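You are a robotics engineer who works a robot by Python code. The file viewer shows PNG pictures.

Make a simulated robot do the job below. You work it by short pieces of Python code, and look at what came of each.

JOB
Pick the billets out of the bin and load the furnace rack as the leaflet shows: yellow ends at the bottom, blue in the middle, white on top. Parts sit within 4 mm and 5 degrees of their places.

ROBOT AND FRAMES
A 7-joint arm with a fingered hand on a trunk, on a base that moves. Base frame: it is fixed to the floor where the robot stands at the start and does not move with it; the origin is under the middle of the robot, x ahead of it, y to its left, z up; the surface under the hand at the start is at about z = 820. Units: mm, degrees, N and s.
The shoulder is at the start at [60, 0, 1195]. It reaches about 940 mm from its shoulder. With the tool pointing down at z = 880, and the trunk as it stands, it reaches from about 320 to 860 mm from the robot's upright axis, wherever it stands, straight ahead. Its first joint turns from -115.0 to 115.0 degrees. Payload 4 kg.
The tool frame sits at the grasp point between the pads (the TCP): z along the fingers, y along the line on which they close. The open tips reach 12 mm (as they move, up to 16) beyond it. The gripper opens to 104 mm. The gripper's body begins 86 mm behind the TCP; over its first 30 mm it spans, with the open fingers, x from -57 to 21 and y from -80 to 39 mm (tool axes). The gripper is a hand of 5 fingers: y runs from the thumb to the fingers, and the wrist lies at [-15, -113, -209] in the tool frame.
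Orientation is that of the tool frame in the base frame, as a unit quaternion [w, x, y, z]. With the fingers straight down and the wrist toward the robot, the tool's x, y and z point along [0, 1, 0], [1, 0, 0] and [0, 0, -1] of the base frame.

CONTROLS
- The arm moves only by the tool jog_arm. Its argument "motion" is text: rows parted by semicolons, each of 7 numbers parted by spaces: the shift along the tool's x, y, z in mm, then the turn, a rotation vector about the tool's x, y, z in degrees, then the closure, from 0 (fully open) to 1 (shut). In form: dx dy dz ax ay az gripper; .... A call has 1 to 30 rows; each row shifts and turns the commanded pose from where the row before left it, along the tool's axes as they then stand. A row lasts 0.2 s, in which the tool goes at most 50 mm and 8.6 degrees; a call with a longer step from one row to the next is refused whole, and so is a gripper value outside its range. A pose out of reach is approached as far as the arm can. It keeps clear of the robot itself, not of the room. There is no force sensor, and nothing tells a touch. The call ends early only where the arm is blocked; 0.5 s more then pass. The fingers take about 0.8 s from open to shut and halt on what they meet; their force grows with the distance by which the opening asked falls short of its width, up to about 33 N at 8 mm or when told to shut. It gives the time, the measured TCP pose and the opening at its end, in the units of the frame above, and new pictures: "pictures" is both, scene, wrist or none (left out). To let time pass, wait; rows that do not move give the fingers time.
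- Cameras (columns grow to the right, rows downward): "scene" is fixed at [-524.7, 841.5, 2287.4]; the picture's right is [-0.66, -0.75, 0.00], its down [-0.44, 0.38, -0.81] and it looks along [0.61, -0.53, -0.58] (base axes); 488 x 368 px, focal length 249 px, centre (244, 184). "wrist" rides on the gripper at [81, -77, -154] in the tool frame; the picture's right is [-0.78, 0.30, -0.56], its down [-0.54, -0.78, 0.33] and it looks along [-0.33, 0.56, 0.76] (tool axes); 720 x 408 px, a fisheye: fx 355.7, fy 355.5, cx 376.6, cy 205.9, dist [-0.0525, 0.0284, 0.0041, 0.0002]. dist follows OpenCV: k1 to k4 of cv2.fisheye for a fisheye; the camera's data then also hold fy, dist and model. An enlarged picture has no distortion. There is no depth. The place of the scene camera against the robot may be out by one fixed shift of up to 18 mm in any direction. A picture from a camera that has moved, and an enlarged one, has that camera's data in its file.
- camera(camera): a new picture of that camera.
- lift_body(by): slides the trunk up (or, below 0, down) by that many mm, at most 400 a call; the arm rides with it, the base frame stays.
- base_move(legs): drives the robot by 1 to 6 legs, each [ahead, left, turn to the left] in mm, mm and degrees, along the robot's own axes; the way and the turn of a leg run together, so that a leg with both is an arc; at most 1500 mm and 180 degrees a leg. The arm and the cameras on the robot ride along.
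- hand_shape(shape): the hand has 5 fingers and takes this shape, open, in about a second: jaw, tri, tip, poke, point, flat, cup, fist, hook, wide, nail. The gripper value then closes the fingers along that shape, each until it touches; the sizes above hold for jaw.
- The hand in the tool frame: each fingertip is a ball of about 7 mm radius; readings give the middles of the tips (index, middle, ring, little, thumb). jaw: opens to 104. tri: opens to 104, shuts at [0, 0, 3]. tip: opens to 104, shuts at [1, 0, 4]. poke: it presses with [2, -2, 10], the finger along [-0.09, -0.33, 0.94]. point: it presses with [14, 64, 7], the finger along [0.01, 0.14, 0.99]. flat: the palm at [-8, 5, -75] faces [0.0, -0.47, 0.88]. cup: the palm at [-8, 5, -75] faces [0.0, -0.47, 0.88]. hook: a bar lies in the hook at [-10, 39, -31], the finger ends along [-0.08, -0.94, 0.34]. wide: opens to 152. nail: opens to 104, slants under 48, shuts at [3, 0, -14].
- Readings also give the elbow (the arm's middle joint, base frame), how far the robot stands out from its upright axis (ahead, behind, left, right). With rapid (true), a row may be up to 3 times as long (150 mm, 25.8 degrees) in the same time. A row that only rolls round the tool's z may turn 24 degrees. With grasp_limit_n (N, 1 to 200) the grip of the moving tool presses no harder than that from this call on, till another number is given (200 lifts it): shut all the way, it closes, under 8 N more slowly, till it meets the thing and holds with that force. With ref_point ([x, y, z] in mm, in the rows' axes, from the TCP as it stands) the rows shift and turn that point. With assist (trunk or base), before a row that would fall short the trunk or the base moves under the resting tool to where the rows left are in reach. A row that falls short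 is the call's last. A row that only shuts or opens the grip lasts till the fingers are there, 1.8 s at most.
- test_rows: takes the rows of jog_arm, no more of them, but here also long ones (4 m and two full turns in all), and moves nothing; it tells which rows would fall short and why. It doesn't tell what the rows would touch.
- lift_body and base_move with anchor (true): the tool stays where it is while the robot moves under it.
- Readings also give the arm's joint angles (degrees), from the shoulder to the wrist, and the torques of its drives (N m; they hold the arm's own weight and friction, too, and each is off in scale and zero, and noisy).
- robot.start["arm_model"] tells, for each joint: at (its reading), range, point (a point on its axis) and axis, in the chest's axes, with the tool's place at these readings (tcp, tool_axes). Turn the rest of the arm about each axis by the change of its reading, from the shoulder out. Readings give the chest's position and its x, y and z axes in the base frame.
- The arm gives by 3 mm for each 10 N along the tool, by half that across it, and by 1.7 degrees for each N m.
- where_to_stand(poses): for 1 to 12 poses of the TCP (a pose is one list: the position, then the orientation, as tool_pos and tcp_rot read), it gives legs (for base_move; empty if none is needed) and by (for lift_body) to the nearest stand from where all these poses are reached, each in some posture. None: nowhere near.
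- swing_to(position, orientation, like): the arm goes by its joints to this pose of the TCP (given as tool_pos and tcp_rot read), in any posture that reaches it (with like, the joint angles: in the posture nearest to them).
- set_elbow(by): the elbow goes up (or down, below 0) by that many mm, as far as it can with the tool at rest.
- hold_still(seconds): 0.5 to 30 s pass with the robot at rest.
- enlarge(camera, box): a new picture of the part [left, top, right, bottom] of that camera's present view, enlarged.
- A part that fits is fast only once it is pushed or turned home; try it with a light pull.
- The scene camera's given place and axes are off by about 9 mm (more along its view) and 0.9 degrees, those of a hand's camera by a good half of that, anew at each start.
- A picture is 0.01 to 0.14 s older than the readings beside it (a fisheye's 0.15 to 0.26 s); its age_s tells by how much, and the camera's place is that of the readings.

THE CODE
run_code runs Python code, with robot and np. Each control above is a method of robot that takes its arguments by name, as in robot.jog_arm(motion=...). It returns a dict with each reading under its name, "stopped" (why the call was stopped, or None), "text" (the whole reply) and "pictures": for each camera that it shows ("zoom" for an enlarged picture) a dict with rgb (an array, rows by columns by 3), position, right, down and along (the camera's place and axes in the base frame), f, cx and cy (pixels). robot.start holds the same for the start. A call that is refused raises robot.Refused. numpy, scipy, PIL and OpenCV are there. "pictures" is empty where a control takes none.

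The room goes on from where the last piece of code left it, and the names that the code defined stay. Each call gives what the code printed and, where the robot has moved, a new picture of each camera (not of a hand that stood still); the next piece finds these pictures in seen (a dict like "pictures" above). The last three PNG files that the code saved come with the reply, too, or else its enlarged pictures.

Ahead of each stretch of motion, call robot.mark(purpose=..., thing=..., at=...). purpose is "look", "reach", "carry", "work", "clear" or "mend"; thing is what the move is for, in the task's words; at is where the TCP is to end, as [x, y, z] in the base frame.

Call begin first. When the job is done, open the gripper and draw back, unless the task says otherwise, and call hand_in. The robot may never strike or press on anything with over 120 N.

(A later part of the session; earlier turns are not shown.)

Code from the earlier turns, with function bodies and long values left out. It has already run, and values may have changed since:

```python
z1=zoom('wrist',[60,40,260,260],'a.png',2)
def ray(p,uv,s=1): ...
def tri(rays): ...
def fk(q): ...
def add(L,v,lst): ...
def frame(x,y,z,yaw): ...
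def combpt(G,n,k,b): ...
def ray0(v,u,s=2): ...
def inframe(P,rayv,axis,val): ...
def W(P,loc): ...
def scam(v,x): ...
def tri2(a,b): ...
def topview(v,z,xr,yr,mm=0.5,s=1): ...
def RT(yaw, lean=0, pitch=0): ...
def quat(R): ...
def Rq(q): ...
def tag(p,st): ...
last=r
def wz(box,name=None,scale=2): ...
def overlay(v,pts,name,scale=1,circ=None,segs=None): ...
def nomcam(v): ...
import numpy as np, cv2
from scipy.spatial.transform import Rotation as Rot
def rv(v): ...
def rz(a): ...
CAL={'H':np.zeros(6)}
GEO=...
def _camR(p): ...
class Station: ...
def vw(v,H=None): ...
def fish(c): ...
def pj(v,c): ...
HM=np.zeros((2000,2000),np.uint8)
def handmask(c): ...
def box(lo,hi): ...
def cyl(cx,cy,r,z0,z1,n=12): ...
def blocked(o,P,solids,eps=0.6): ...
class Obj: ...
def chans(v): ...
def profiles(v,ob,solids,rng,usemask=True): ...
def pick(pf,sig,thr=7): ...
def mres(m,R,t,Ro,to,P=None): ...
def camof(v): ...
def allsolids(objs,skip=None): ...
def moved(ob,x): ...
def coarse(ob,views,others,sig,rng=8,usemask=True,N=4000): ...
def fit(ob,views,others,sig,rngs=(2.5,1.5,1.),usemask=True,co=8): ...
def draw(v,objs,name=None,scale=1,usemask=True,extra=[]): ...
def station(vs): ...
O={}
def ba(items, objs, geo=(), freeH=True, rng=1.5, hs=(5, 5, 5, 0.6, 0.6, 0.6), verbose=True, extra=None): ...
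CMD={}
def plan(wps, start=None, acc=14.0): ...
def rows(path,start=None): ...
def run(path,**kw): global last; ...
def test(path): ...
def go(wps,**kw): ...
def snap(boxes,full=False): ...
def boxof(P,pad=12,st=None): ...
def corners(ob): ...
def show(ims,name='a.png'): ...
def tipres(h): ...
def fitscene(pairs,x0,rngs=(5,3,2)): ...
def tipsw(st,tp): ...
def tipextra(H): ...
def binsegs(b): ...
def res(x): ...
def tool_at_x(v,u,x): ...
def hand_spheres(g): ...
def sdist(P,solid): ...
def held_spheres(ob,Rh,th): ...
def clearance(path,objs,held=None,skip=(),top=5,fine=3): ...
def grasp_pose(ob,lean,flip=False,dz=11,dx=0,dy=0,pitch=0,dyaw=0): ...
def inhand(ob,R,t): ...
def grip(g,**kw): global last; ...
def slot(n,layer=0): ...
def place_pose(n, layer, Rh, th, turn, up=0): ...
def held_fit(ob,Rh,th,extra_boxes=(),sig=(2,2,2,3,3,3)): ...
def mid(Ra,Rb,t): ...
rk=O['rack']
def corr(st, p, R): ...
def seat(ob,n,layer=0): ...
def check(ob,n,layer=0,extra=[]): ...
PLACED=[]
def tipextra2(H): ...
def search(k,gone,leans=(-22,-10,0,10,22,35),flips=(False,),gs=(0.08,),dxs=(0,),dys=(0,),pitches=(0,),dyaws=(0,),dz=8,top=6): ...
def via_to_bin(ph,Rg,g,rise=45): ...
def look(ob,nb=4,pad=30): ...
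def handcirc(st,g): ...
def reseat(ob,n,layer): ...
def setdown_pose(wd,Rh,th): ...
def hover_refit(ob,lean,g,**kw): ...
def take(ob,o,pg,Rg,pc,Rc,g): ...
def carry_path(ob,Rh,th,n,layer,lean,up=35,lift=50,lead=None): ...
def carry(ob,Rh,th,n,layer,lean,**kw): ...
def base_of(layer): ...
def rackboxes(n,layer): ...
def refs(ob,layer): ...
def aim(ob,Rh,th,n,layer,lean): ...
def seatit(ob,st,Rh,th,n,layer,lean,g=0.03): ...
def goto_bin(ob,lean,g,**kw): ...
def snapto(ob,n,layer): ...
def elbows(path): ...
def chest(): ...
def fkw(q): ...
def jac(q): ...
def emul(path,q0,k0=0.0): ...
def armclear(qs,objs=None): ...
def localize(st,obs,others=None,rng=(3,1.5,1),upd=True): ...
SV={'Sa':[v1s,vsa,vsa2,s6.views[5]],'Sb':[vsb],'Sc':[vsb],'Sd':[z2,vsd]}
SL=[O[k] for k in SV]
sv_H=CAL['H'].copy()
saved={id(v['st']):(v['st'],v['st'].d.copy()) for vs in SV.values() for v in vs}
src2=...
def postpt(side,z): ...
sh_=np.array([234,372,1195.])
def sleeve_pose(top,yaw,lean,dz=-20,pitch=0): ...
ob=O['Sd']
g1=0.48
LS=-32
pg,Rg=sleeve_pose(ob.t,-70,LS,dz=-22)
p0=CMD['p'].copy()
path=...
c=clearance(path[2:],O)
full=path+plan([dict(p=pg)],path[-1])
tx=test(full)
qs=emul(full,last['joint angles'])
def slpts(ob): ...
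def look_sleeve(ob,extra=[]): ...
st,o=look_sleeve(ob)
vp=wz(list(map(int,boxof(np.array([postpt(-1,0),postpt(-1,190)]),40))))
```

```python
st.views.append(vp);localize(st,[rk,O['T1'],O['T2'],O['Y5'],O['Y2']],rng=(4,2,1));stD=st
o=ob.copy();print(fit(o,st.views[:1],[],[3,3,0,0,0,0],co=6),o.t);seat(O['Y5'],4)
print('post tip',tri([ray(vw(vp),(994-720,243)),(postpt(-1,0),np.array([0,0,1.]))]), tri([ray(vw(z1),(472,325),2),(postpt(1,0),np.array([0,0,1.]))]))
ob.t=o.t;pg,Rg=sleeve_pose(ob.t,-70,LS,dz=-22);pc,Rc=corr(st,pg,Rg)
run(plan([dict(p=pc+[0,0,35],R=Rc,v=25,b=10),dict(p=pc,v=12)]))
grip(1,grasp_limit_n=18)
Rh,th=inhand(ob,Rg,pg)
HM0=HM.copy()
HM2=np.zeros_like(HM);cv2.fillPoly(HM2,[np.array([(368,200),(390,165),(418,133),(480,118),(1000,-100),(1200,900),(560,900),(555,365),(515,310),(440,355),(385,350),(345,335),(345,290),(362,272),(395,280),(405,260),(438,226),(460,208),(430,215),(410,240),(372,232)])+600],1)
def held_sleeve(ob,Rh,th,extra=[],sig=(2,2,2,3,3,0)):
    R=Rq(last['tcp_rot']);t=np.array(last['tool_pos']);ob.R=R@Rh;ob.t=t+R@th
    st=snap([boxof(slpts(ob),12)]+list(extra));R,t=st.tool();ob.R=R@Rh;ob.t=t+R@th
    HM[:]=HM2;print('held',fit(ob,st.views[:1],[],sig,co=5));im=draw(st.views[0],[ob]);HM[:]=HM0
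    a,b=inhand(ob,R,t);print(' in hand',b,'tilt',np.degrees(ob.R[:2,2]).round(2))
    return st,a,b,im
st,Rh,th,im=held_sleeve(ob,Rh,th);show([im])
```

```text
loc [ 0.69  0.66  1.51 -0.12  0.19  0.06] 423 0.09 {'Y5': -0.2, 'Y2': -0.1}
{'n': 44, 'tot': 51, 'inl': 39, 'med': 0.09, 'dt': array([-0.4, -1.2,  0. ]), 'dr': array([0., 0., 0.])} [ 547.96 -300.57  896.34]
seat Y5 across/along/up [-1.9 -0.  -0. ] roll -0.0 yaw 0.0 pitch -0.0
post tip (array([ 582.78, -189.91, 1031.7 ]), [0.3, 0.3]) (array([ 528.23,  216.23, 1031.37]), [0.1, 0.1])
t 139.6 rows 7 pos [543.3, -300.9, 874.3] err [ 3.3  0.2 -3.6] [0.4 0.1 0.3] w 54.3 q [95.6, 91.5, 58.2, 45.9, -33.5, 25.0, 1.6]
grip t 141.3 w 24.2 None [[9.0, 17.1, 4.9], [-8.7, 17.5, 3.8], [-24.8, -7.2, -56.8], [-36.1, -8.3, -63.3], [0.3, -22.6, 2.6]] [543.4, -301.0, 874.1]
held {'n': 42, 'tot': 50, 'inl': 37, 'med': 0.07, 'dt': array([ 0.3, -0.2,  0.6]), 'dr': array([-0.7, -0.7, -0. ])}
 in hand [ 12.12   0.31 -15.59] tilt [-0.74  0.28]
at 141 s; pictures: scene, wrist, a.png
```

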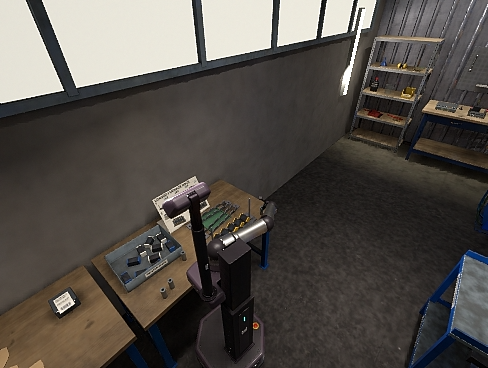

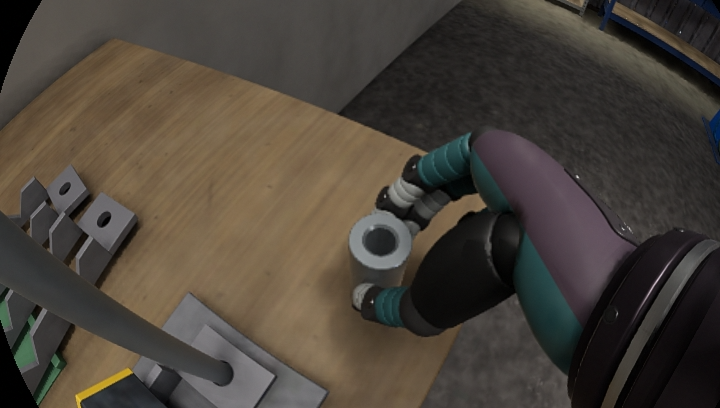

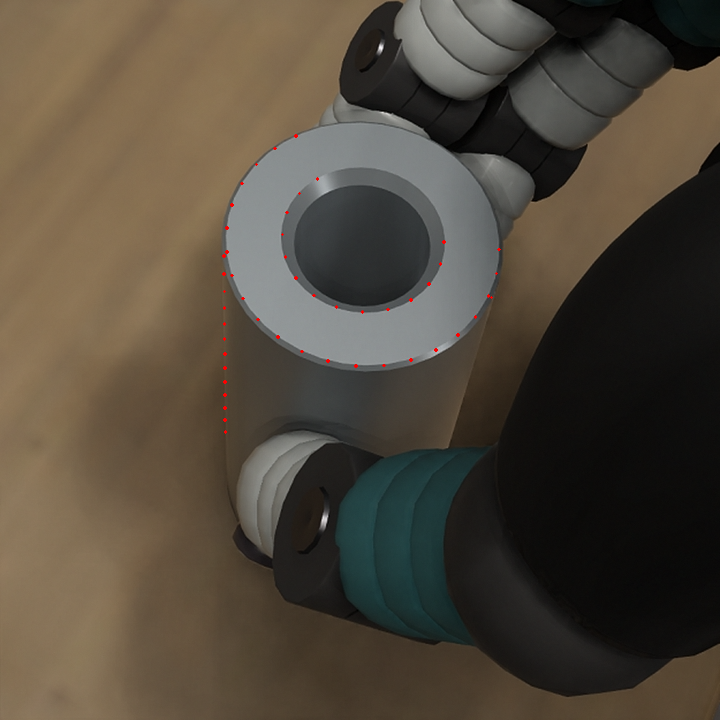

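```python
HM2[:]=0;cv2.fillPoly(HM2,[np.array([(349,292),(357,281),(403,285),(410,260),(438,226),(470,208),(480,118),(1000,-100),(1200,900),(560,900),(555,365),(515,310),(440,355),(385,335),(349,315)])+600],1)
HM[:]=HM2;o=ob.copy();print(fit(o,st.views[:1],[],(2,2,2,3,3,0),co=0),np.degrees(o.R[:2,2]));HM[:]=HM0
ob.R,ob.t=o.R,o.t;Rh,th=inhand(ob,*st.tool())
GEO['post']=192.3
def upright(Rh,Rnom):
    # tool orientation nearest to Rnom that makes the sleeve vertical
    a=Rnom@Rh[:,2];ax=np.cross(a,[0,0,1.]);return Rot.from_rotvec(ax/max(np.linalg.norm(ax),1e-9)*np.arcsin(np.linalg.norm(ax))).as_matrix()@Rnom
def sl_pose(side,zb,Rh,th,Rnom):
    R=upright(Rh,Rnom);return postpt(side,zb+GEO['sh'])-R@th,R
Rn=RT(-70,LS);ph,Rp=sl_pose(-1,GEO['post']+12,Rh,th,Rn);pe,_=sl_pose(-1,-2,Rh,th,Rn);p0=CMD['p'].copy()
path=plan([dict(p=p0+[0,0,40],v=18,b=20),dict(p=[p0[0]+8,p0[1]+25,ph[2]+8],R=Rp,v=36,b=50),dict(p=ph+[-4,0,4],v=25)])
c=clearance(path[2:],O,held=(ob,Rh,th,.75));print(c);tx=test(path+plan([dict(p=pe)],path[-1]));print(tx);assert c[0][0]>6 and tx.startswith('every')
robot.mark(purpose='carry',thing='sleeve onto the right post',at=pe.round().tolist())
run(path)
def rackend(side): return boxof(np.array([[x,side*y,z] for x in(-45,45) for y in(40,236) for z in(-10,56)])@rk.R.T+rk.t,6)
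st,Rh,th,im=held_sleeve(ob,Rh,th,[rackend(-1)])
show([im,draw(st.views[1],O.values())])
```

```text
{'n': 68, 'tot': 76, 'inl': 64, 'med': 0.1, 'dt': array([-0.3,  0.4,  1. ]), 'dr': array([ 0.6,  0.9, -0. ])} [ 0.13 -0.33]
[(24.0, 'rack', 'held', 11), (40.7, 'table', 'held', 0), (56.8, 'rack', 'thumb', 7), (82.0, 'table', 'middle', 0), (117.8, 'Y5', 'thumb', 0)]
every row is in reach
fingertips at the last pose, as now bent (base frame): [[600.0, -203.0, 894.0], [587.0, -208.0, 885.0], [535.0, -202.0, 928.0], [522.0, -205.0, 928.0], [579.0, -168.0, 890.0]]
t 144.7 rows 14 pos [581.7, -191.7, 1101.4] err [ 4.4 -1.  -3.2] [0.3 0.4 0.1] w 21.0 q [100.4, 54.6, 54.1, 78.9, -30.7, 22.7, 28.1]
held {'n': 78, 'tot': 79, 'inl': 73, 'med': 0.09, 'dt': array([-0.9,  0.1, -0.1]), 'dr': array([ 0. , -1.5,  0. ])}
 in hand [ 11.8   -0.51 -16.75] tilt [-1.24 -0.28]
at 145 s; pictures: scene, wrist, a.png
```

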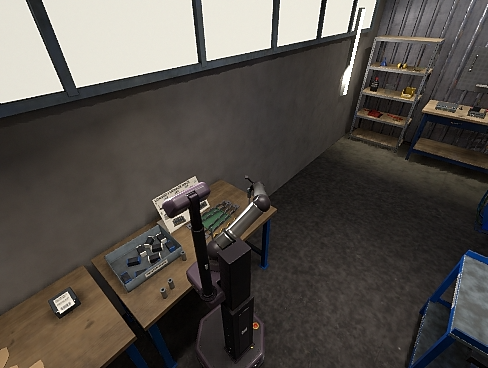

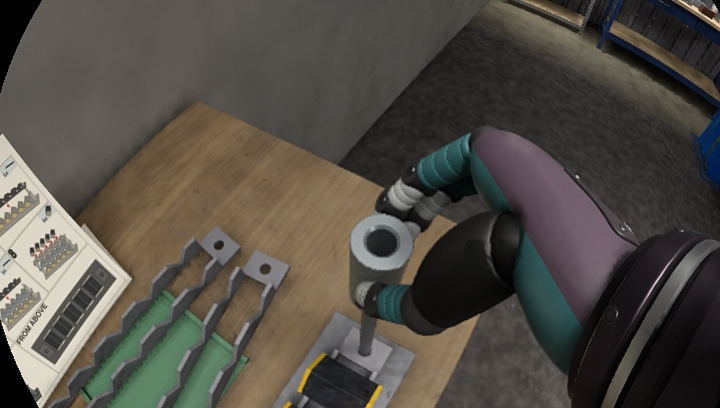

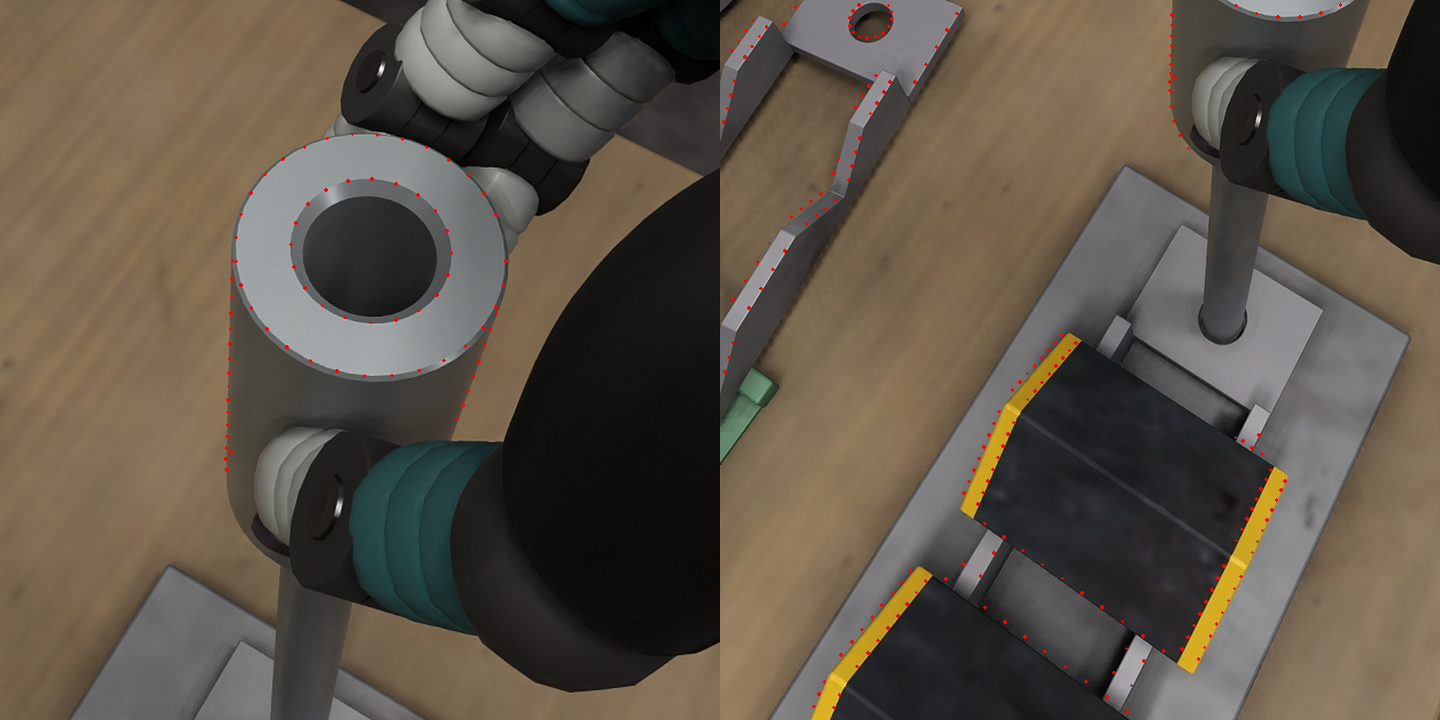

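```python
def loc_sleeve(st,ob,Rh,th,side,obs):
    HM[:]=HM2;localize(st,obs,rng=(4,2,1));HM[:]=HM0
    R_,t_=st.tool();ob.R=R_@Rh;ob.t=t_+R_@th
    b=ob.t-ob.R[:,2]*GEO['sh'];P=postpt(side,0)
    print('sleeve bottom off axis',(b-P).round(1),'top',(ob.t-P).round(1),'tilt',np.degrees(ob.R[:2,2]).round(1))
v=wz([110,215,300,400]);v['st']=st;st.views.append(v)
loc_sleeve(st,ob,Rh,th,-1,[rk,O['T1'],O['T2'],O['Y5'],O['Y2']])
ph,Rp=sl_pose(-1,GEO['post']+6,Rh,th,Rn);pc,Rc=corr(st,ph,Rp)
run(plan([dict(p=pc,R=Rc,v=6,b=3),dict(p=pc+[0,0,-46],v=8)]))
st,Rh,th,im=held_sleeve(ob,Rh,th,[rackend(-1),[110,200,300,400]])
loc_sleeve(st,ob,Rh,th,-1,[rk,O['T1'],O['T2'],O['Y5'],O['Y2']])
show([im])
```

```text
loc [ 0.57 -0.59  1.55 -0.08  0.01 -0.01] 726 0.1 {'Y5': -0.2, 'Y2': -0.0}
sleeve bottom off axis [  1.7  -1.4 206.2] top [  0.1  -1.6 283.7] tilt [-1.2 -0.2]
t 146.7 rows 8 pos [580.2, -189.9, 1049.5] err [ 3.3 -0.9 -1.2] [0.4 0.3 0.3] w 20.2 q [97.8, 57.5, 49.1, 80.4, -32.1, 17.4, 28.2]
held {'n': 75, 'tot': 76, 'inl': 71, 'med': 0.07, 'dt': array([ 1.5,  0.2, -0.1]), 'dr': array([-0.9,  2.3, -0. ])}
 in hand [ 13.02  -0.16 -15.87] tilt [2.3 0.7]
loc [ 1.93  0.51  1.8   0.04  0.06 -0.05] 698 0.1 {'Y5': -0.0, 'Y2': 0.0}
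sleeve bottom off axis [ -0.5   0.5 154.5] top [  2.7   1.4 231.9] tilt [2.4 0.7]
at 147 s; pictures: scene, wrist, a.png
```

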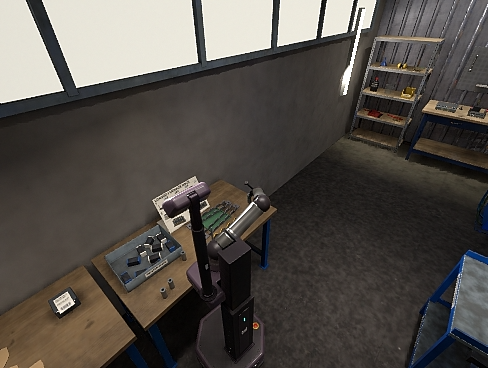

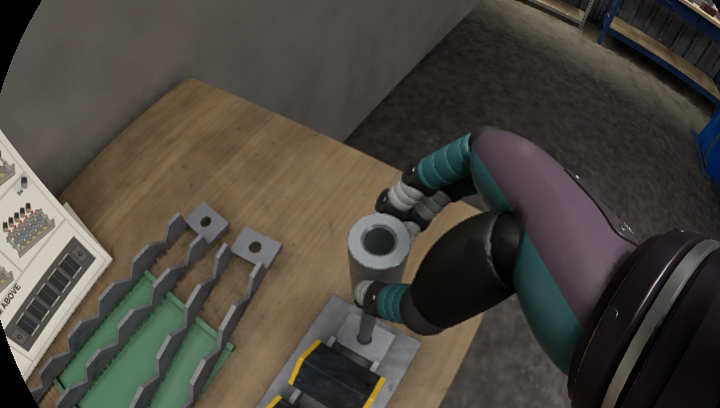

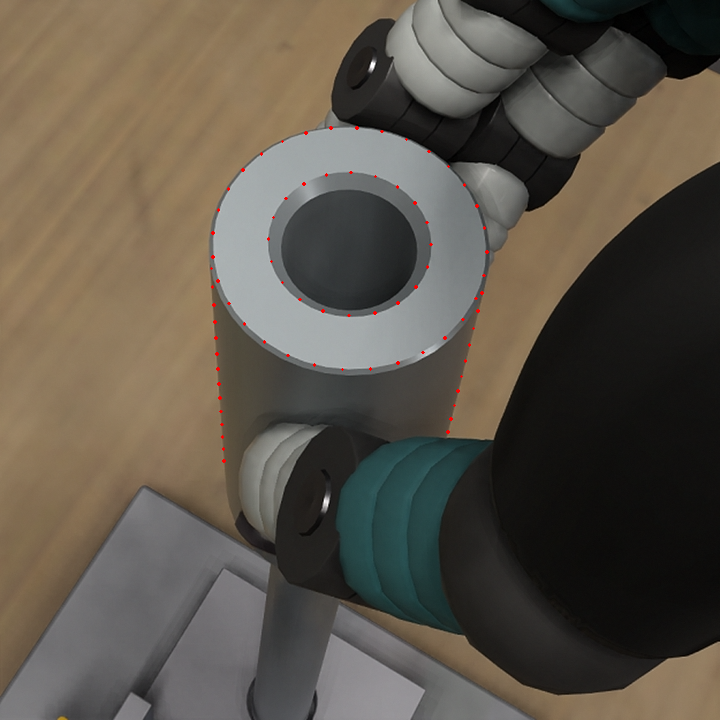

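```python
def gripoff(ob,side):
    g=ob.t-ob.R[:,2]*22;P=postpt(side,0);d=g-P;zb=(ob.t-ob.R[:,2]*GEO['sh']-P)[2];return np.r_[d[:2],0],zb
d,zb=gripoff(ob,-1);p0=CMD['p'].copy()
run(plan([dict(p=p0-d+[0,0,-12],v=8,b=5),dict(p=p0-d+[0,0,-(zb-12)],v=16)]))
st,Rh,th,im=held_sleeve(ob,Rh,th,[rackend(-1),[60,150,300,400]])
loc_sleeve(st,ob,Rh,th,-1,[rk,O['T1'],O['T2'],O['Y5'],O['Y2']])
show([im,draw(st.views[1],O.values())])
```

```text
t 149.6 rows 12 pos [577.8, -190.7, 907.4] err [ 2.7 -0.5 -0.8] [0.5 0.2 0.3] w 19.7 q [93.8, 72.0, 41.2, 77.5, -34.2, 4.9, 24.0]
held {'n': 66, 'tot': 81, 'inl': 60, 'med': 0.09, 'dt': array([-0.3, -0.7, -0.4]), 'dr': array([ 1.2, -2.1,  0. ])}
 in hand [ 12.36   0.35 -15.76] tilt [ 0.06 -0.6 ]
loc [ 2.15  0.61  4.02 -0.02  0.1  -0.02] 792 0.09 {'Y5': 0.0, 'Y2': 0.0}
sleeve bottom off axis [ 0.1  1.  14.4] top [ 0.3  0.2 91.9] tilt [ 0.2 -0.6]
at 150 s; pictures: scene, wrist, a.png
```

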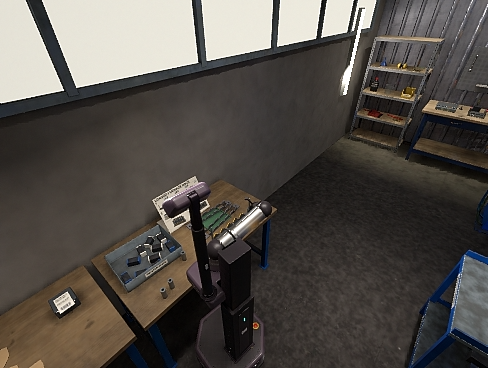

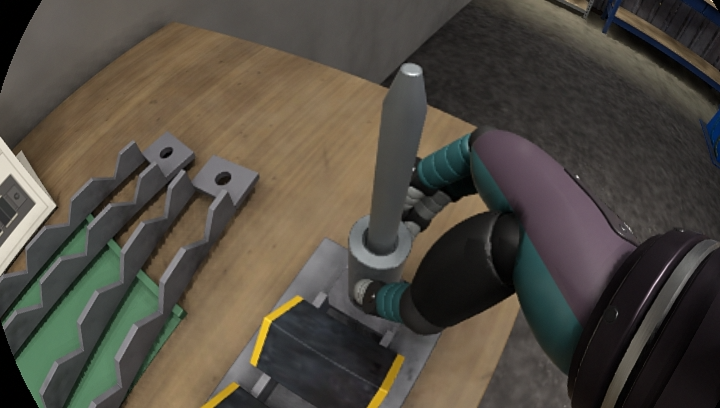

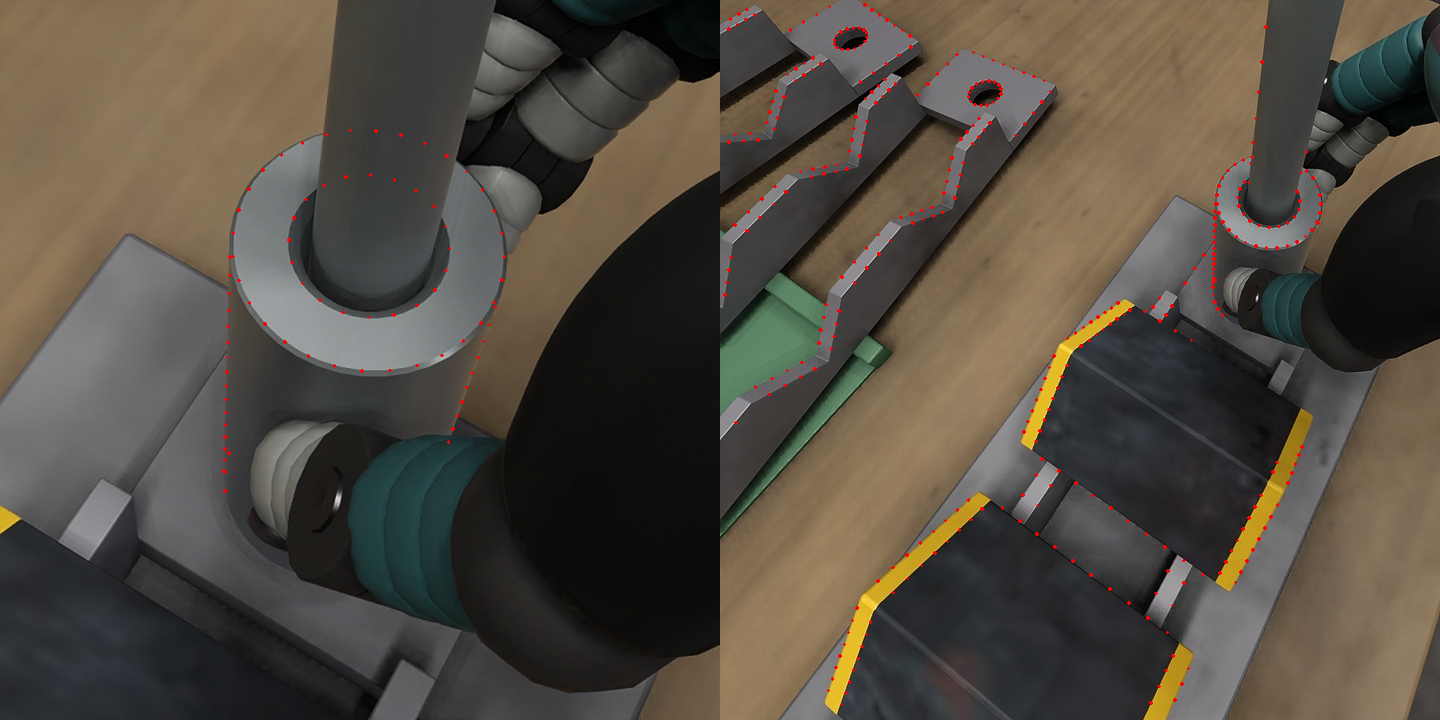

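```python
d,zb=gripoff(ob,-1)
go([dict(p=CMD['p']-d*0.5+[0,0,-(zb+2.3)],v=7)])
robot.mark(purpose='clear',thing='sleeve on the right post',at=(CMD['p']+[-55,-20,40]).round().tolist())
grip(0.5)
def check_sleeve(ob,side,zb,obs):
    ob.R=np.eye(3);ob.t=postpt(side,zb+GEO['sh'])
    st=snap([boxof(slpts(ob),12),rackend(side),[60,150,300,400]]);HM[:]=HM2;localize(st,obs,rng=(4,2,1))
    o=ob.copy();print(fit(o,st.views[:1],[rk],(2,2,3,0,0,0),co=5),'top at',(o.t-postpt(side,0)).round(1));im=draw(st.views[0],[o],extra=[rk]);HM[:]=HM0
    return st,im
st,im=check_sleeve(ob,-1,-2,[rk,O['T1'],O['T2'],O['Y5'],O['Y2']]);show([im])
ob=O['Sa'];pg,Rg=sleeve_pose(ob.t,-82,LS,dz=-22);p0=CMD['p'].copy();back=-rz(-70)@[0,1,0]
path=plan([dict(p=p0+back*45+[0,0,35],v=22,b=25),dict(p=[520,-150,1060],b=60),dict(p=[560,200,1110],R=mid(CMD['R'],Rg,.6),b=120),dict(p=pg+[-3,-10,130],R=Rg,b=50),dict(p=pg+[0,0,60],v=32)])
c=clearance(path,O);print(c);full=path+plan([dict(p=pg)],path[-1]);print(clearance(full[-5:],O));tx=test(full);print(tx)
qs=emul(full,last['joint angles']);print(qs[::4].round(0));print(armclear(qs))
```

```text
t 150.9 rows 3 pos [578.0, -188.7, 892.5] err [3.  1.7 1. ] [0.4 0.1 0.4] w 20.6 q [93.5, 74.0, 40.9, 76.6, -34.5, 3.8, 23.2]
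grip t 152.4 w 52.1 None [[8.5, 32.9, 4.6], [-9.2, 33.0, 3.7], [-24.2, -7.1, -55.7], [-36.2, -8.1, -62.7], [-0.1, -34.2, 2.3]] [578.2, -189.5, 891.2]
loc [ 1.85  0.9  -0.34  0.01  0.18  0.09] 779 0.1 {'Y5': 0.0, 'Y2': 0.0}
{'n': 72, 'tot': 72, 'inl': 66, 'med': 0.11, 'dt': array([ 0.3,  0.4, -0.6]), 'dr': array([0., 0., 0.])} top at [ 0.3  0.4 74.9]
[(8.1, 'Sd', 'index', 0), (13.0, 'Y5', 'thumb', 0), (16.9, 'rack', 'index', 0), (25.3, 'Sa', 'middle', 23), (34.8, 'bin', 'index', 23)]
[(9.9, 'Sa', 'thumb', 4), (23.2, 'bin', 'index', 2), (40.5, 'table', 'middle', 4), (62.6, 'Sb', 'wrist', 4), (90.8, 'Sc', 'wrist', 4)]
every row is in reach
fingertips at the last pose, as now bent (base frame): [[594.0, 402.0, 880.0], [578.0, 400.0, 870.0], [528.0, 433.0, 913.0], [515.0, 432.0, 913.0], [576.0, 468.0, 876.0]]
[[ 95.  73.  41.  78. -35.   4.  23.]
 [103.  66.  47.  84. -35.   9.  22.]
 [107.  40.  49. 108. -28.   4.  33.]
 [ 86.   9.  39. 135.  -7.  -9.  43.]
 [ 49.   3.  46. 147.  75. -32.   3.]
 [ 13.  41.  51. 138.  83. -76.  26.]
 [  4.  57.  42. 133.  74. -80.  36.]]
[(108, 'Sb', 27), (108, 'Sc', 27), (111, 'Sa', 27)]
at 152 s; pictures: scene, wrist, a.png
```

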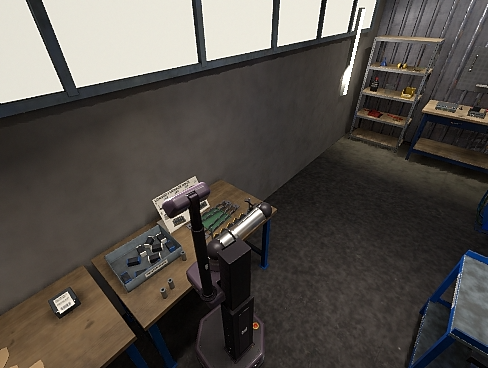

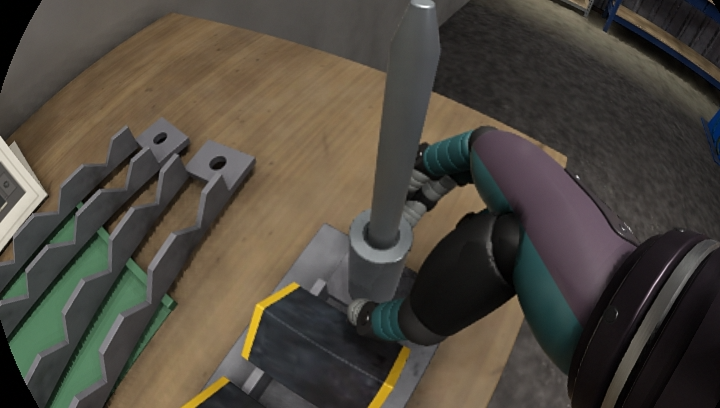

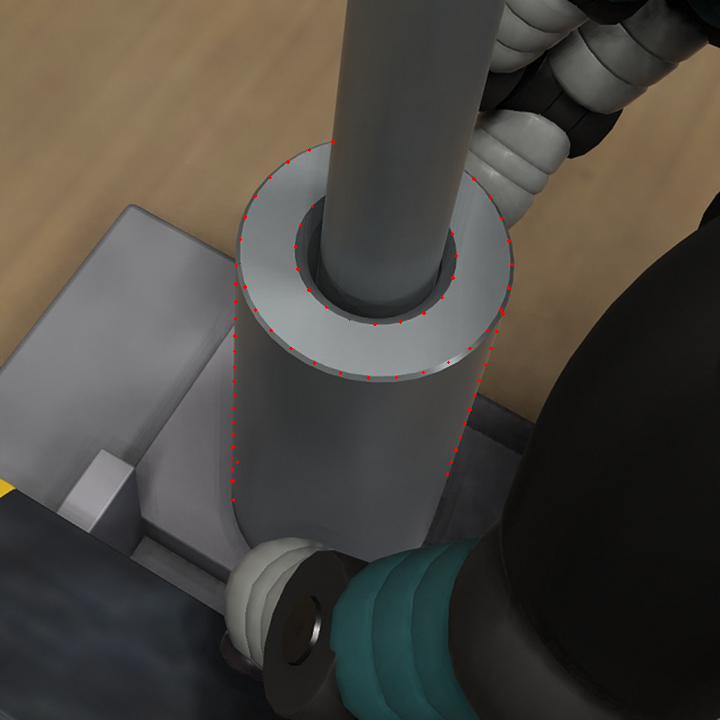

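```python
GEO['sh']=77.2
path=plan([dict(p=p0+back*45+[0,0,35],v=22,b=25),dict(p=[545,-110,1070],b=60),dict(p=[700,190,1095],R=mid(CMD['R'],Rg,.6),b=130),dict(p=pg+[15,-15,125],R=Rg,b=50),dict(p=pg+[0,0,60],v=32)])
c=clearance(path,O);print(c);full=path+plan([dict(p=pg)],path[-1]);tx=test(full);print(tx)
qs=emul(full,last['joint angles']);print(qs[::4].round(0));print(armclear(qs))
assert c[0][0]>6 and tx.startswith('every')
robot.mark(purpose='reach',thing='sleeve for the left post',at=pg.round().tolist())
run(path)
HM[:]=HM2
st,o=look_sleeve(ob,[boxof(np.vstack([corners(O[k]) for k in('B5','W5','W3')]),8)]);print(last['elbow'])
show([draw(st.views[0],[o]),draw(st.views[1],O.values())]);HM[:]=HM0
```

```text
[(8.1, 'Sd', 'index', 0), (9.7, 'rack', 'index', 5), (13.1, 'Y5', 'thumb', 0), (25.3, 'Sa', 'middle', 23), (34.8, 'bin', 'index', 23)]
every row is in reach
fingertips at the last pose, as now bent (base frame): [[593.0, 402.0, 880.0], [578.0, 400.0, 870.0], [528.0, 433.0, 913.0], [515.0, 432.0, 913.0], [576.0, 467.0, 876.0]]
[[ 95.  73.  41.  78. -35.   4.  23.]
 [102.  65.  46.  86. -34.   7.  23.]
 [ 97.  37.  42. 108. -25.   2.  37.]
 [ 28.  19.  -9. 122.   9.  -7.  42.]
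 [-51.  32. -61. 131.  57.  -6.  34.]
 [-95.  74. -75. 136.  72.  22.  68.]
 [-98.  82. -63. 133.  78.  20.  77.]]
[(108, 'Sb', 27), (108, 'Sc', 27), (111, 'Sa', 27)]
t 158.5 rows 24 pos [579.7, 435.5, 939.7] err [1.1 2.3 2.6] [0.2 0.1 0.4] w 52.1 q [-33.9, 40.9, 2.8, 134.4, 86.7, -48.4, 39.7]
Sa {'n': 27, 'tot': 34, 'inl': 27, 'med': 0.09, 'dt': array([-0.8, -2.1,  0.1]), 'dr': array([0., 0., 0.])}
[422.7, 501.0, 1460.7]
at 158 s; pictures: scene, wrist, a.png
```

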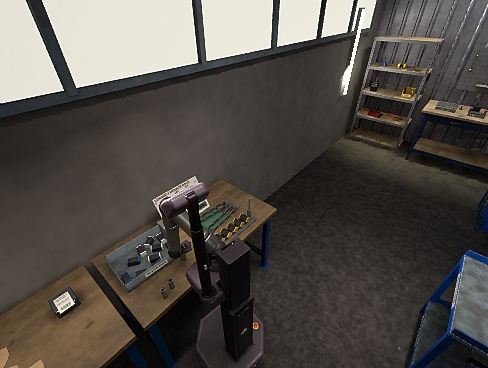

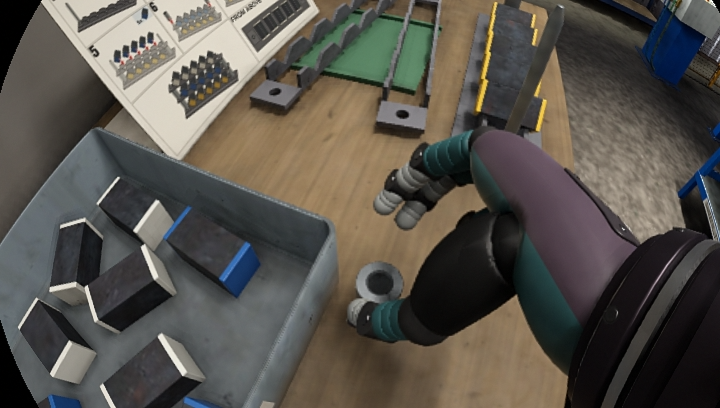

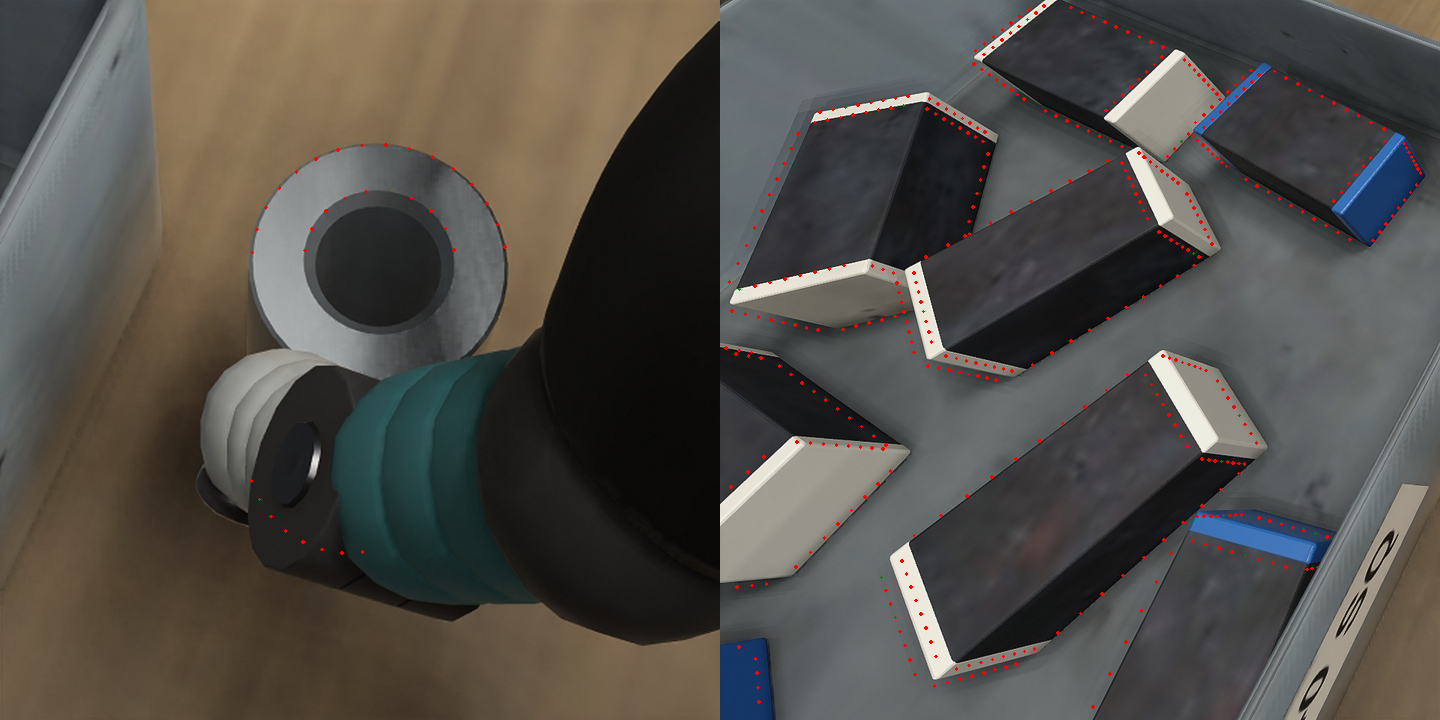

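```python
vr=wz([445,0,570,135]);vt=wz([240,0,445,140]);vr['st']=st;vt['st']=st;st.views+=[vr,vt];stA=st
localize(st,[rk,O['T1'],O['T2']]+[O[k] for k in('B5','W5','W3','W4','W2')]+PLACED,rng=(4,2,1))
print([round(seat(O[k],n)[0],1) for n,k in enumerate(('Y1','Y3','Y4','Y2','Y5'))])
o=ob.copy();print(fit(o,st.views[:1],[],[3,3,0,0,0,0],co=6),o.t)
ob.t=o.t;pg,Rg=sleeve_pose(ob.t,-82,LS,dz=-22);pc,Rc=corr(st,pg,Rg)
run(plan([dict(p=pc+[0,0,35],R=Rc,v=25,b=10),dict(p=pc,v=12)]))
grip(1,grasp_limit_n=18)
Rh,th=inhand(ob,Rg,pg)
st,Rh,th,im=held_sleeve(ob,Rh,th)
Rn=RT(-10,LS);ph,Rp=sl_pose(1,GEO['post']+12,Rh,th,Rn);pe,_=sl_pose(1,-2,Rh,th,Rn);p0=CMD['p'].copy()
path=plan([dict(p=p0+[0,0,50],v=18,b=25),dict(p=[600,350,ph[2]-10],R=mid(CMD['R'],Rp,.45),v=40,b=70),dict(p=[560,255,ph[2]+22],R=mid(CMD['R'],Rp,.9),b=30),dict(p=ph+[0,0,4],R=Rp,v=25)])
full=path+plan([dict(p=pe)],path[-1])
c=clearance(path[3:],O,held=(ob,Rh,th,.75));print(c);tx=test(full);print(tx)
print(clearance(full[len(path):],O,skip=['Sa']))
qs=emul(full,last['joint angles']);print(qs[::4].round(0));print(armclear(qs))
show([im,draw(vr,O.values())])
```

```text
loc [0.69 1.48 1.5  0.12 0.11 0.07] 1148 0.1 {'Y1': -0.3, 'Y3': -0.4, 'Y4': -0.4, 'Y2': 0.0, 'Y5': -0.0}
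seat Y1 across/along/up [-0.3 -0.   0. ] roll -0.0 yaw 0.0 pitch -0.0
seat Y3 across/along/up [ 0.1 -0.   0. ] roll -0.0 yaw 0.0 pitch -0.0
seat Y4 across/along/up [-0.6 -0.   0. ] roll -0.0 yaw 0.0 pitch -0.0
seat Y2 across/along/up [-0.6 -0.   0. ] roll -0.0 yaw 0.0 pitch -0.0
seat Y5 across/along/up [-2.1  0.  -0. ] roll -0.0 yaw 0.0 pitch -0.0
[np.float64(-0.3), np.float64(0.1), np.float64(-0.6), np.float64(-0.6), np.float64(-2.1)]
{'n': 46, 'tot': 53, 'inl': 41, 'med': 0.09, 'dt': array([ 0.1, -1.2,  0. ]), 'dr': array([0., 0., 0.])} [580.47 432.3  896.18]
t 160.3 rows 7 pos [579.2, 429.2, 874.0] err [2.7 0.3 0.8] [0.2 0.2 0.5] w 52.1 q [-34.4, 55.9, 1.7, 129.8, 77.6, -50.0, 53.3]
grip t 162.6 w 22.5 None [[7.6, 13.1, 3.9], [-10.2, 14.3, 4.6], [-24.3, -6.3, -61.5], [-37.1, -7.7, -66.7], [-0.5, -26.2, 2.3]] [579.4, 429.1, 874.0]
held {'n': 65, 'tot': 66, 'inl': 63, 'med': 0.05, 'dt': array([-1.8,  2.3,  2.9]), 'dr': array([ 0.4, -0.5,  0. ])}
 in hand [ 11.92  -2.52 -18.39] tilt [-0.57 -0.22]
[(24.0, 'rack', 'held', 13), (24.3, 'bin', 'held', 1), (35.0, 'bin', 'index', 0), (60.6, 'table', 'held', 0), (63.8, 'rack', 'middle', 13)]
every row is in reach
fingertips at the last pose, as now bent (base frame): [[547.0, 222.0, 893.0], [545.0, 206.0, 884.0], [516.0, 163.0, 932.0], [513.0, 151.0, 931.0], [507.0, 221.0, 890.0]]
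[(-10.2, 'rack', 'thumb', 7), (5.2, 'Y1', 'little', 7), (48.2, 'Y3', 'little', 7), (55.9, 'table', 'middle', 7), (57.9, 'T1', 'index', 7)]
[[ -34.   54.    2.  130.   79.  -50.   52.]
 [ -31.   37.   -1.  139.   75.  -46.   41.]
 [ -10.    3.  -15.  147.   25.  -18.   30.]
 [   1.    4.  -44.  135. -102.  -42.  106.]
 [  14.   18.  -48.  126. -108.  -66.   92.]
 [  23.   39.  -39.  128.  -90.  -69.   71.]
 [  29.   59.  -30.  123.  -76.  -71.   56.]]
[(80, 'rack', 23), (114, 'Sb', 0), (114, 'Sc', 0)]
at 163 s; pictures: scene, wrist, a.png
```

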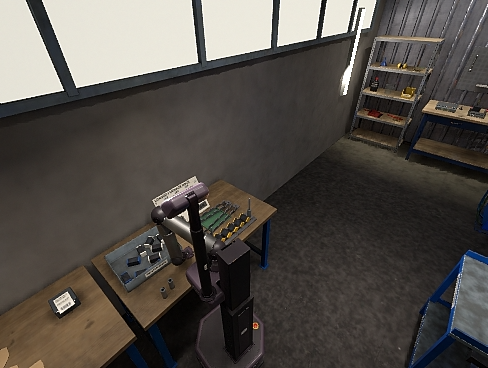

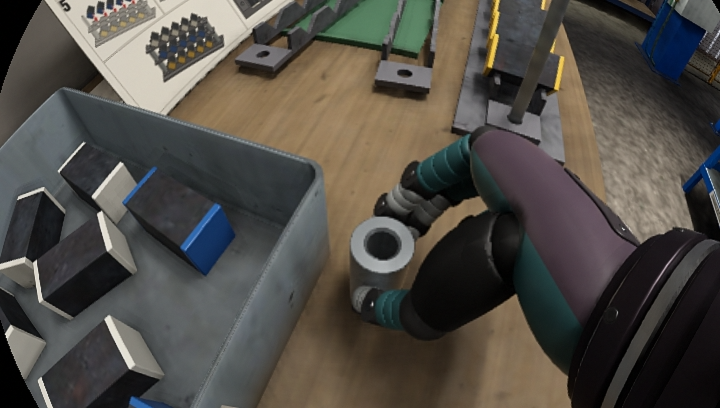

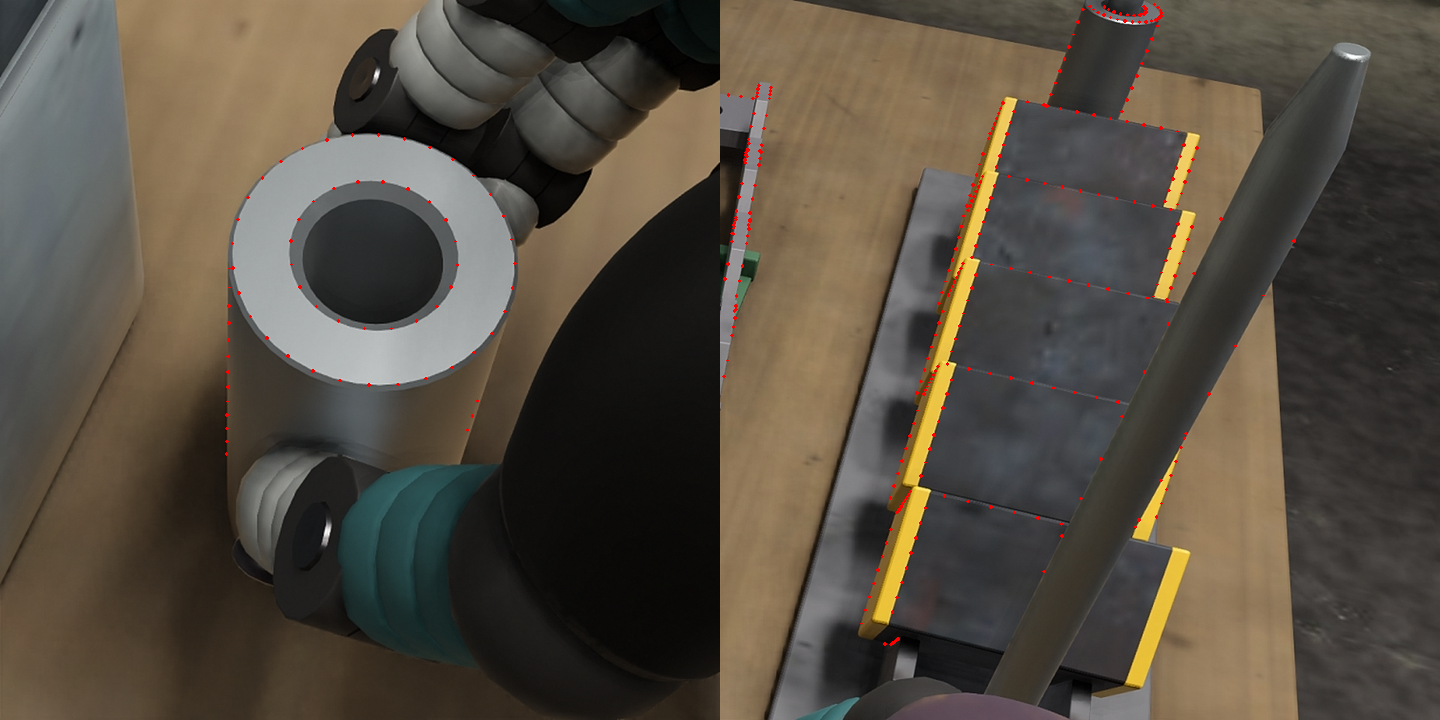

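```python
for yaw in (-60,-40,-10,8,25,45,60):
    pe,Rp=sl_pose(1,-2,Rh,th,RT(yaw,LS));ph,_=sl_pose(1,GEO['post']+12,Rh,th,RT(yaw,LS))
    print(yaw,clearance([dict(p=pe,R=Rp,g=.75),dict(p=pe,R=Rp,g=.5)],O,skip=['Sa'],top=2),[int(np.linalg.norm(p+Rp@[-15,-113,-209]-sh_)) for p in(ph,pe)])
Rn=RT(40,LS);ph,Rp=sl_pose(1,GEO['post']+12,Rh,th,Rn);pe,_=sl_pose(1,-2,Rh,th,Rn)
path=plan([dict(p=p0+[0,0,55],v=18,b=25),dict(p=[645,370,ph[2]-50],R=mid(CMD['R'],Rp,.4),v=40,b=80),dict(p=[585,260,ph[2]+22],R=mid(CMD['R'],Rp,.88),b=30),dict(p=ph+[0,0,4],R=Rp,v=25)])
full=path+plan([dict(p=pe)],path[-1])
c=clearance(path[2:],O,held=(ob,Rh,th,.75));print(c);tx=test(full);print(tx)
qs=emul(full,last['joint angles']);print(qs[::4].round(0));print(armclear(qs))
```

```text
-60 [(2.6, 'Y1', 'middle', 1), (2.7, 'rack', 'thumb', 0)] [193, 223]
-40 [(2.6, 'rack', 'thumb', 0), (5.8, 'Y1', 'middle', 1)] [232, 257]
-10 [(2.5, 'rack', 'thumb', 0), (5.2, 'Y1', 'little', 0)] [313, 332]
8 [(2.9, 'rack', 'thumb', 0), (4.8, 'Y1', 'little', 1)] [362, 378]
25 [(2.4, 'rack', 'thumb', 0), (6.5, 'Y1', 'little', 0)] [404, 419]
45 [(2.8, 'rack', 'thumb', 0), (13.4, 'Y1', 'little', 0)] [446, 460]
60 [(2.7, 'rack', 'thumb', 0), (14.5, 'Y1', 'thumb', 1)] [471, 484]
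[(12.4, 'bin', 'held', 3), (24.0, 'rack', 'held', 21), (26.3, 'bin', 'index', 0), (43.0, 'table', 'held', 0), (63.8, 'rack', 'middle', 21)]
every row is in reach
fingertips at the last pose, as now bent (base frame): [[537.0, 233.0, 894.0], [547.0, 222.0, 884.0], [562.0, 172.0, 932.0], [569.0, 162.0, 931.0], [512.0, 202.0, 890.0]]
[[ -34.   54.    2.  130.   79.  -50.   52.]
 [ -32.   40.   -0.  138.   74.  -47.   43.]
 [ -12.   23.   -7.  143.   22.  -33.   42.]
 [  34.   15.   12.  134.  -70.  -26.   85.]
 [  46.   20.    7.  117. -122.  -56.  101.]
 [  49.   26.    5.  105. -136.  -74.   94.]
 [  52.   30.    4.  102. -143.  -80.   86.]
 [  52.   48.    5.  102. -141.  -65.   74.]]
[(91, 'rack', 31), (114, 'Sb', 0), (114, 'Sc', 0)]
at 163 s; pictures: scene, wrist
```

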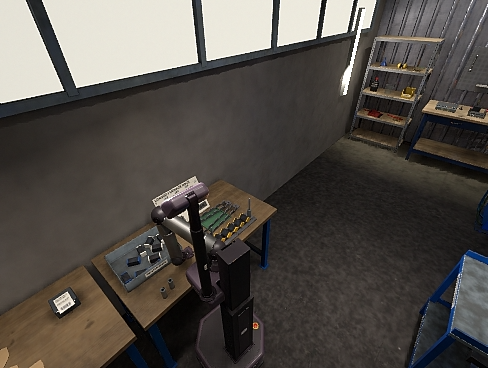

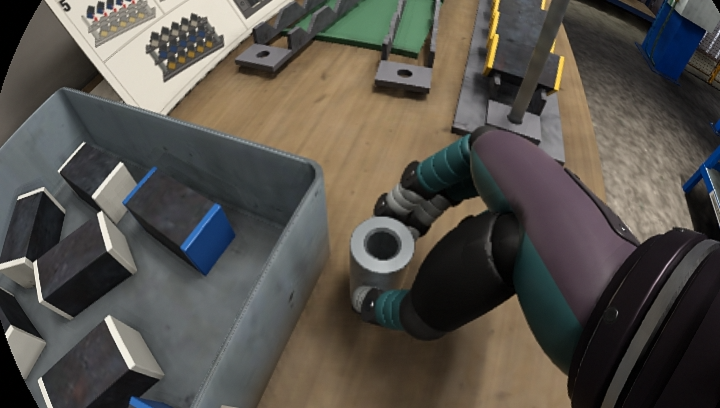

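```python
path=plan([dict(p=p0+[0,-3,75],v=22,b=30),dict(p=[645,365,ph[2]-40],R=mid(CMD['R'],Rp,.4),v=42,b=80),dict(p=[585,260,ph[2]+22],R=mid(CMD['R'],Rp,.88),b=30),dict(p=ph+[0,0,4],R=Rp,v=25)])
c=clearance(path[2:],O,held=(ob,Rh,th,.75));print(c);tx=test(path);assert c[0][0]>10 and tx.startswith('every')
robot.mark(purpose='carry',thing='sleeve onto the left post',at=pe.round().tolist())
run(path)
st,Rh,th,im=held_sleeve(ob,Rh,th,[rackend(1),[450,20,720,240]])
LREF=[rk,O['T1'],O['T2'],O['Y1'],O['Y3']]
loc_sleeve(st,ob,Rh,th,1,LREF)
HM[:]=HM2;show([im,draw(st.views[1],O.values())]);HM[:]=HM0
```

```text
[(20.9, 'bin', 'held', 3), (24.0, 'rack', 'held', 21), (30.2, 'bin', 'index', 0), (50.1, 'table', 'held', 0), (63.8, 'rack', 'middle', 21)]
t 169.0 rows 24 pos [531.9, 216.1, 1103.0] err [ 1.1 -1.6  0.3] [0.1 0.4 0.3] w 19.6 q [54.7, 29.3, 8.3, 101.7, -144.6, -80.3, 87.9]
held {'n': 68, 'tot': 70, 'inl': 65, 'med': 0.08, 'dt': array([ 2.5, -2.8, -0.2]), 'dr': array([5. , 4.8, 0. ])}
 in hand [  8.66  -2.45 -20.17] tilt [ 5.16 -5.09]
loc [-0.16 -1.51  1.07  0.01  0.01 -0.03] 266 0.1 {'Y1': 0.3, 'Y3': 0.2}
sleeve bottom off axis [ -2.    0.1 209. ] top [  4.9  -6.8 285.6] tilt [ 5.2 -5.1]
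at 169 s; pictures: scene, wrist, a.png
```

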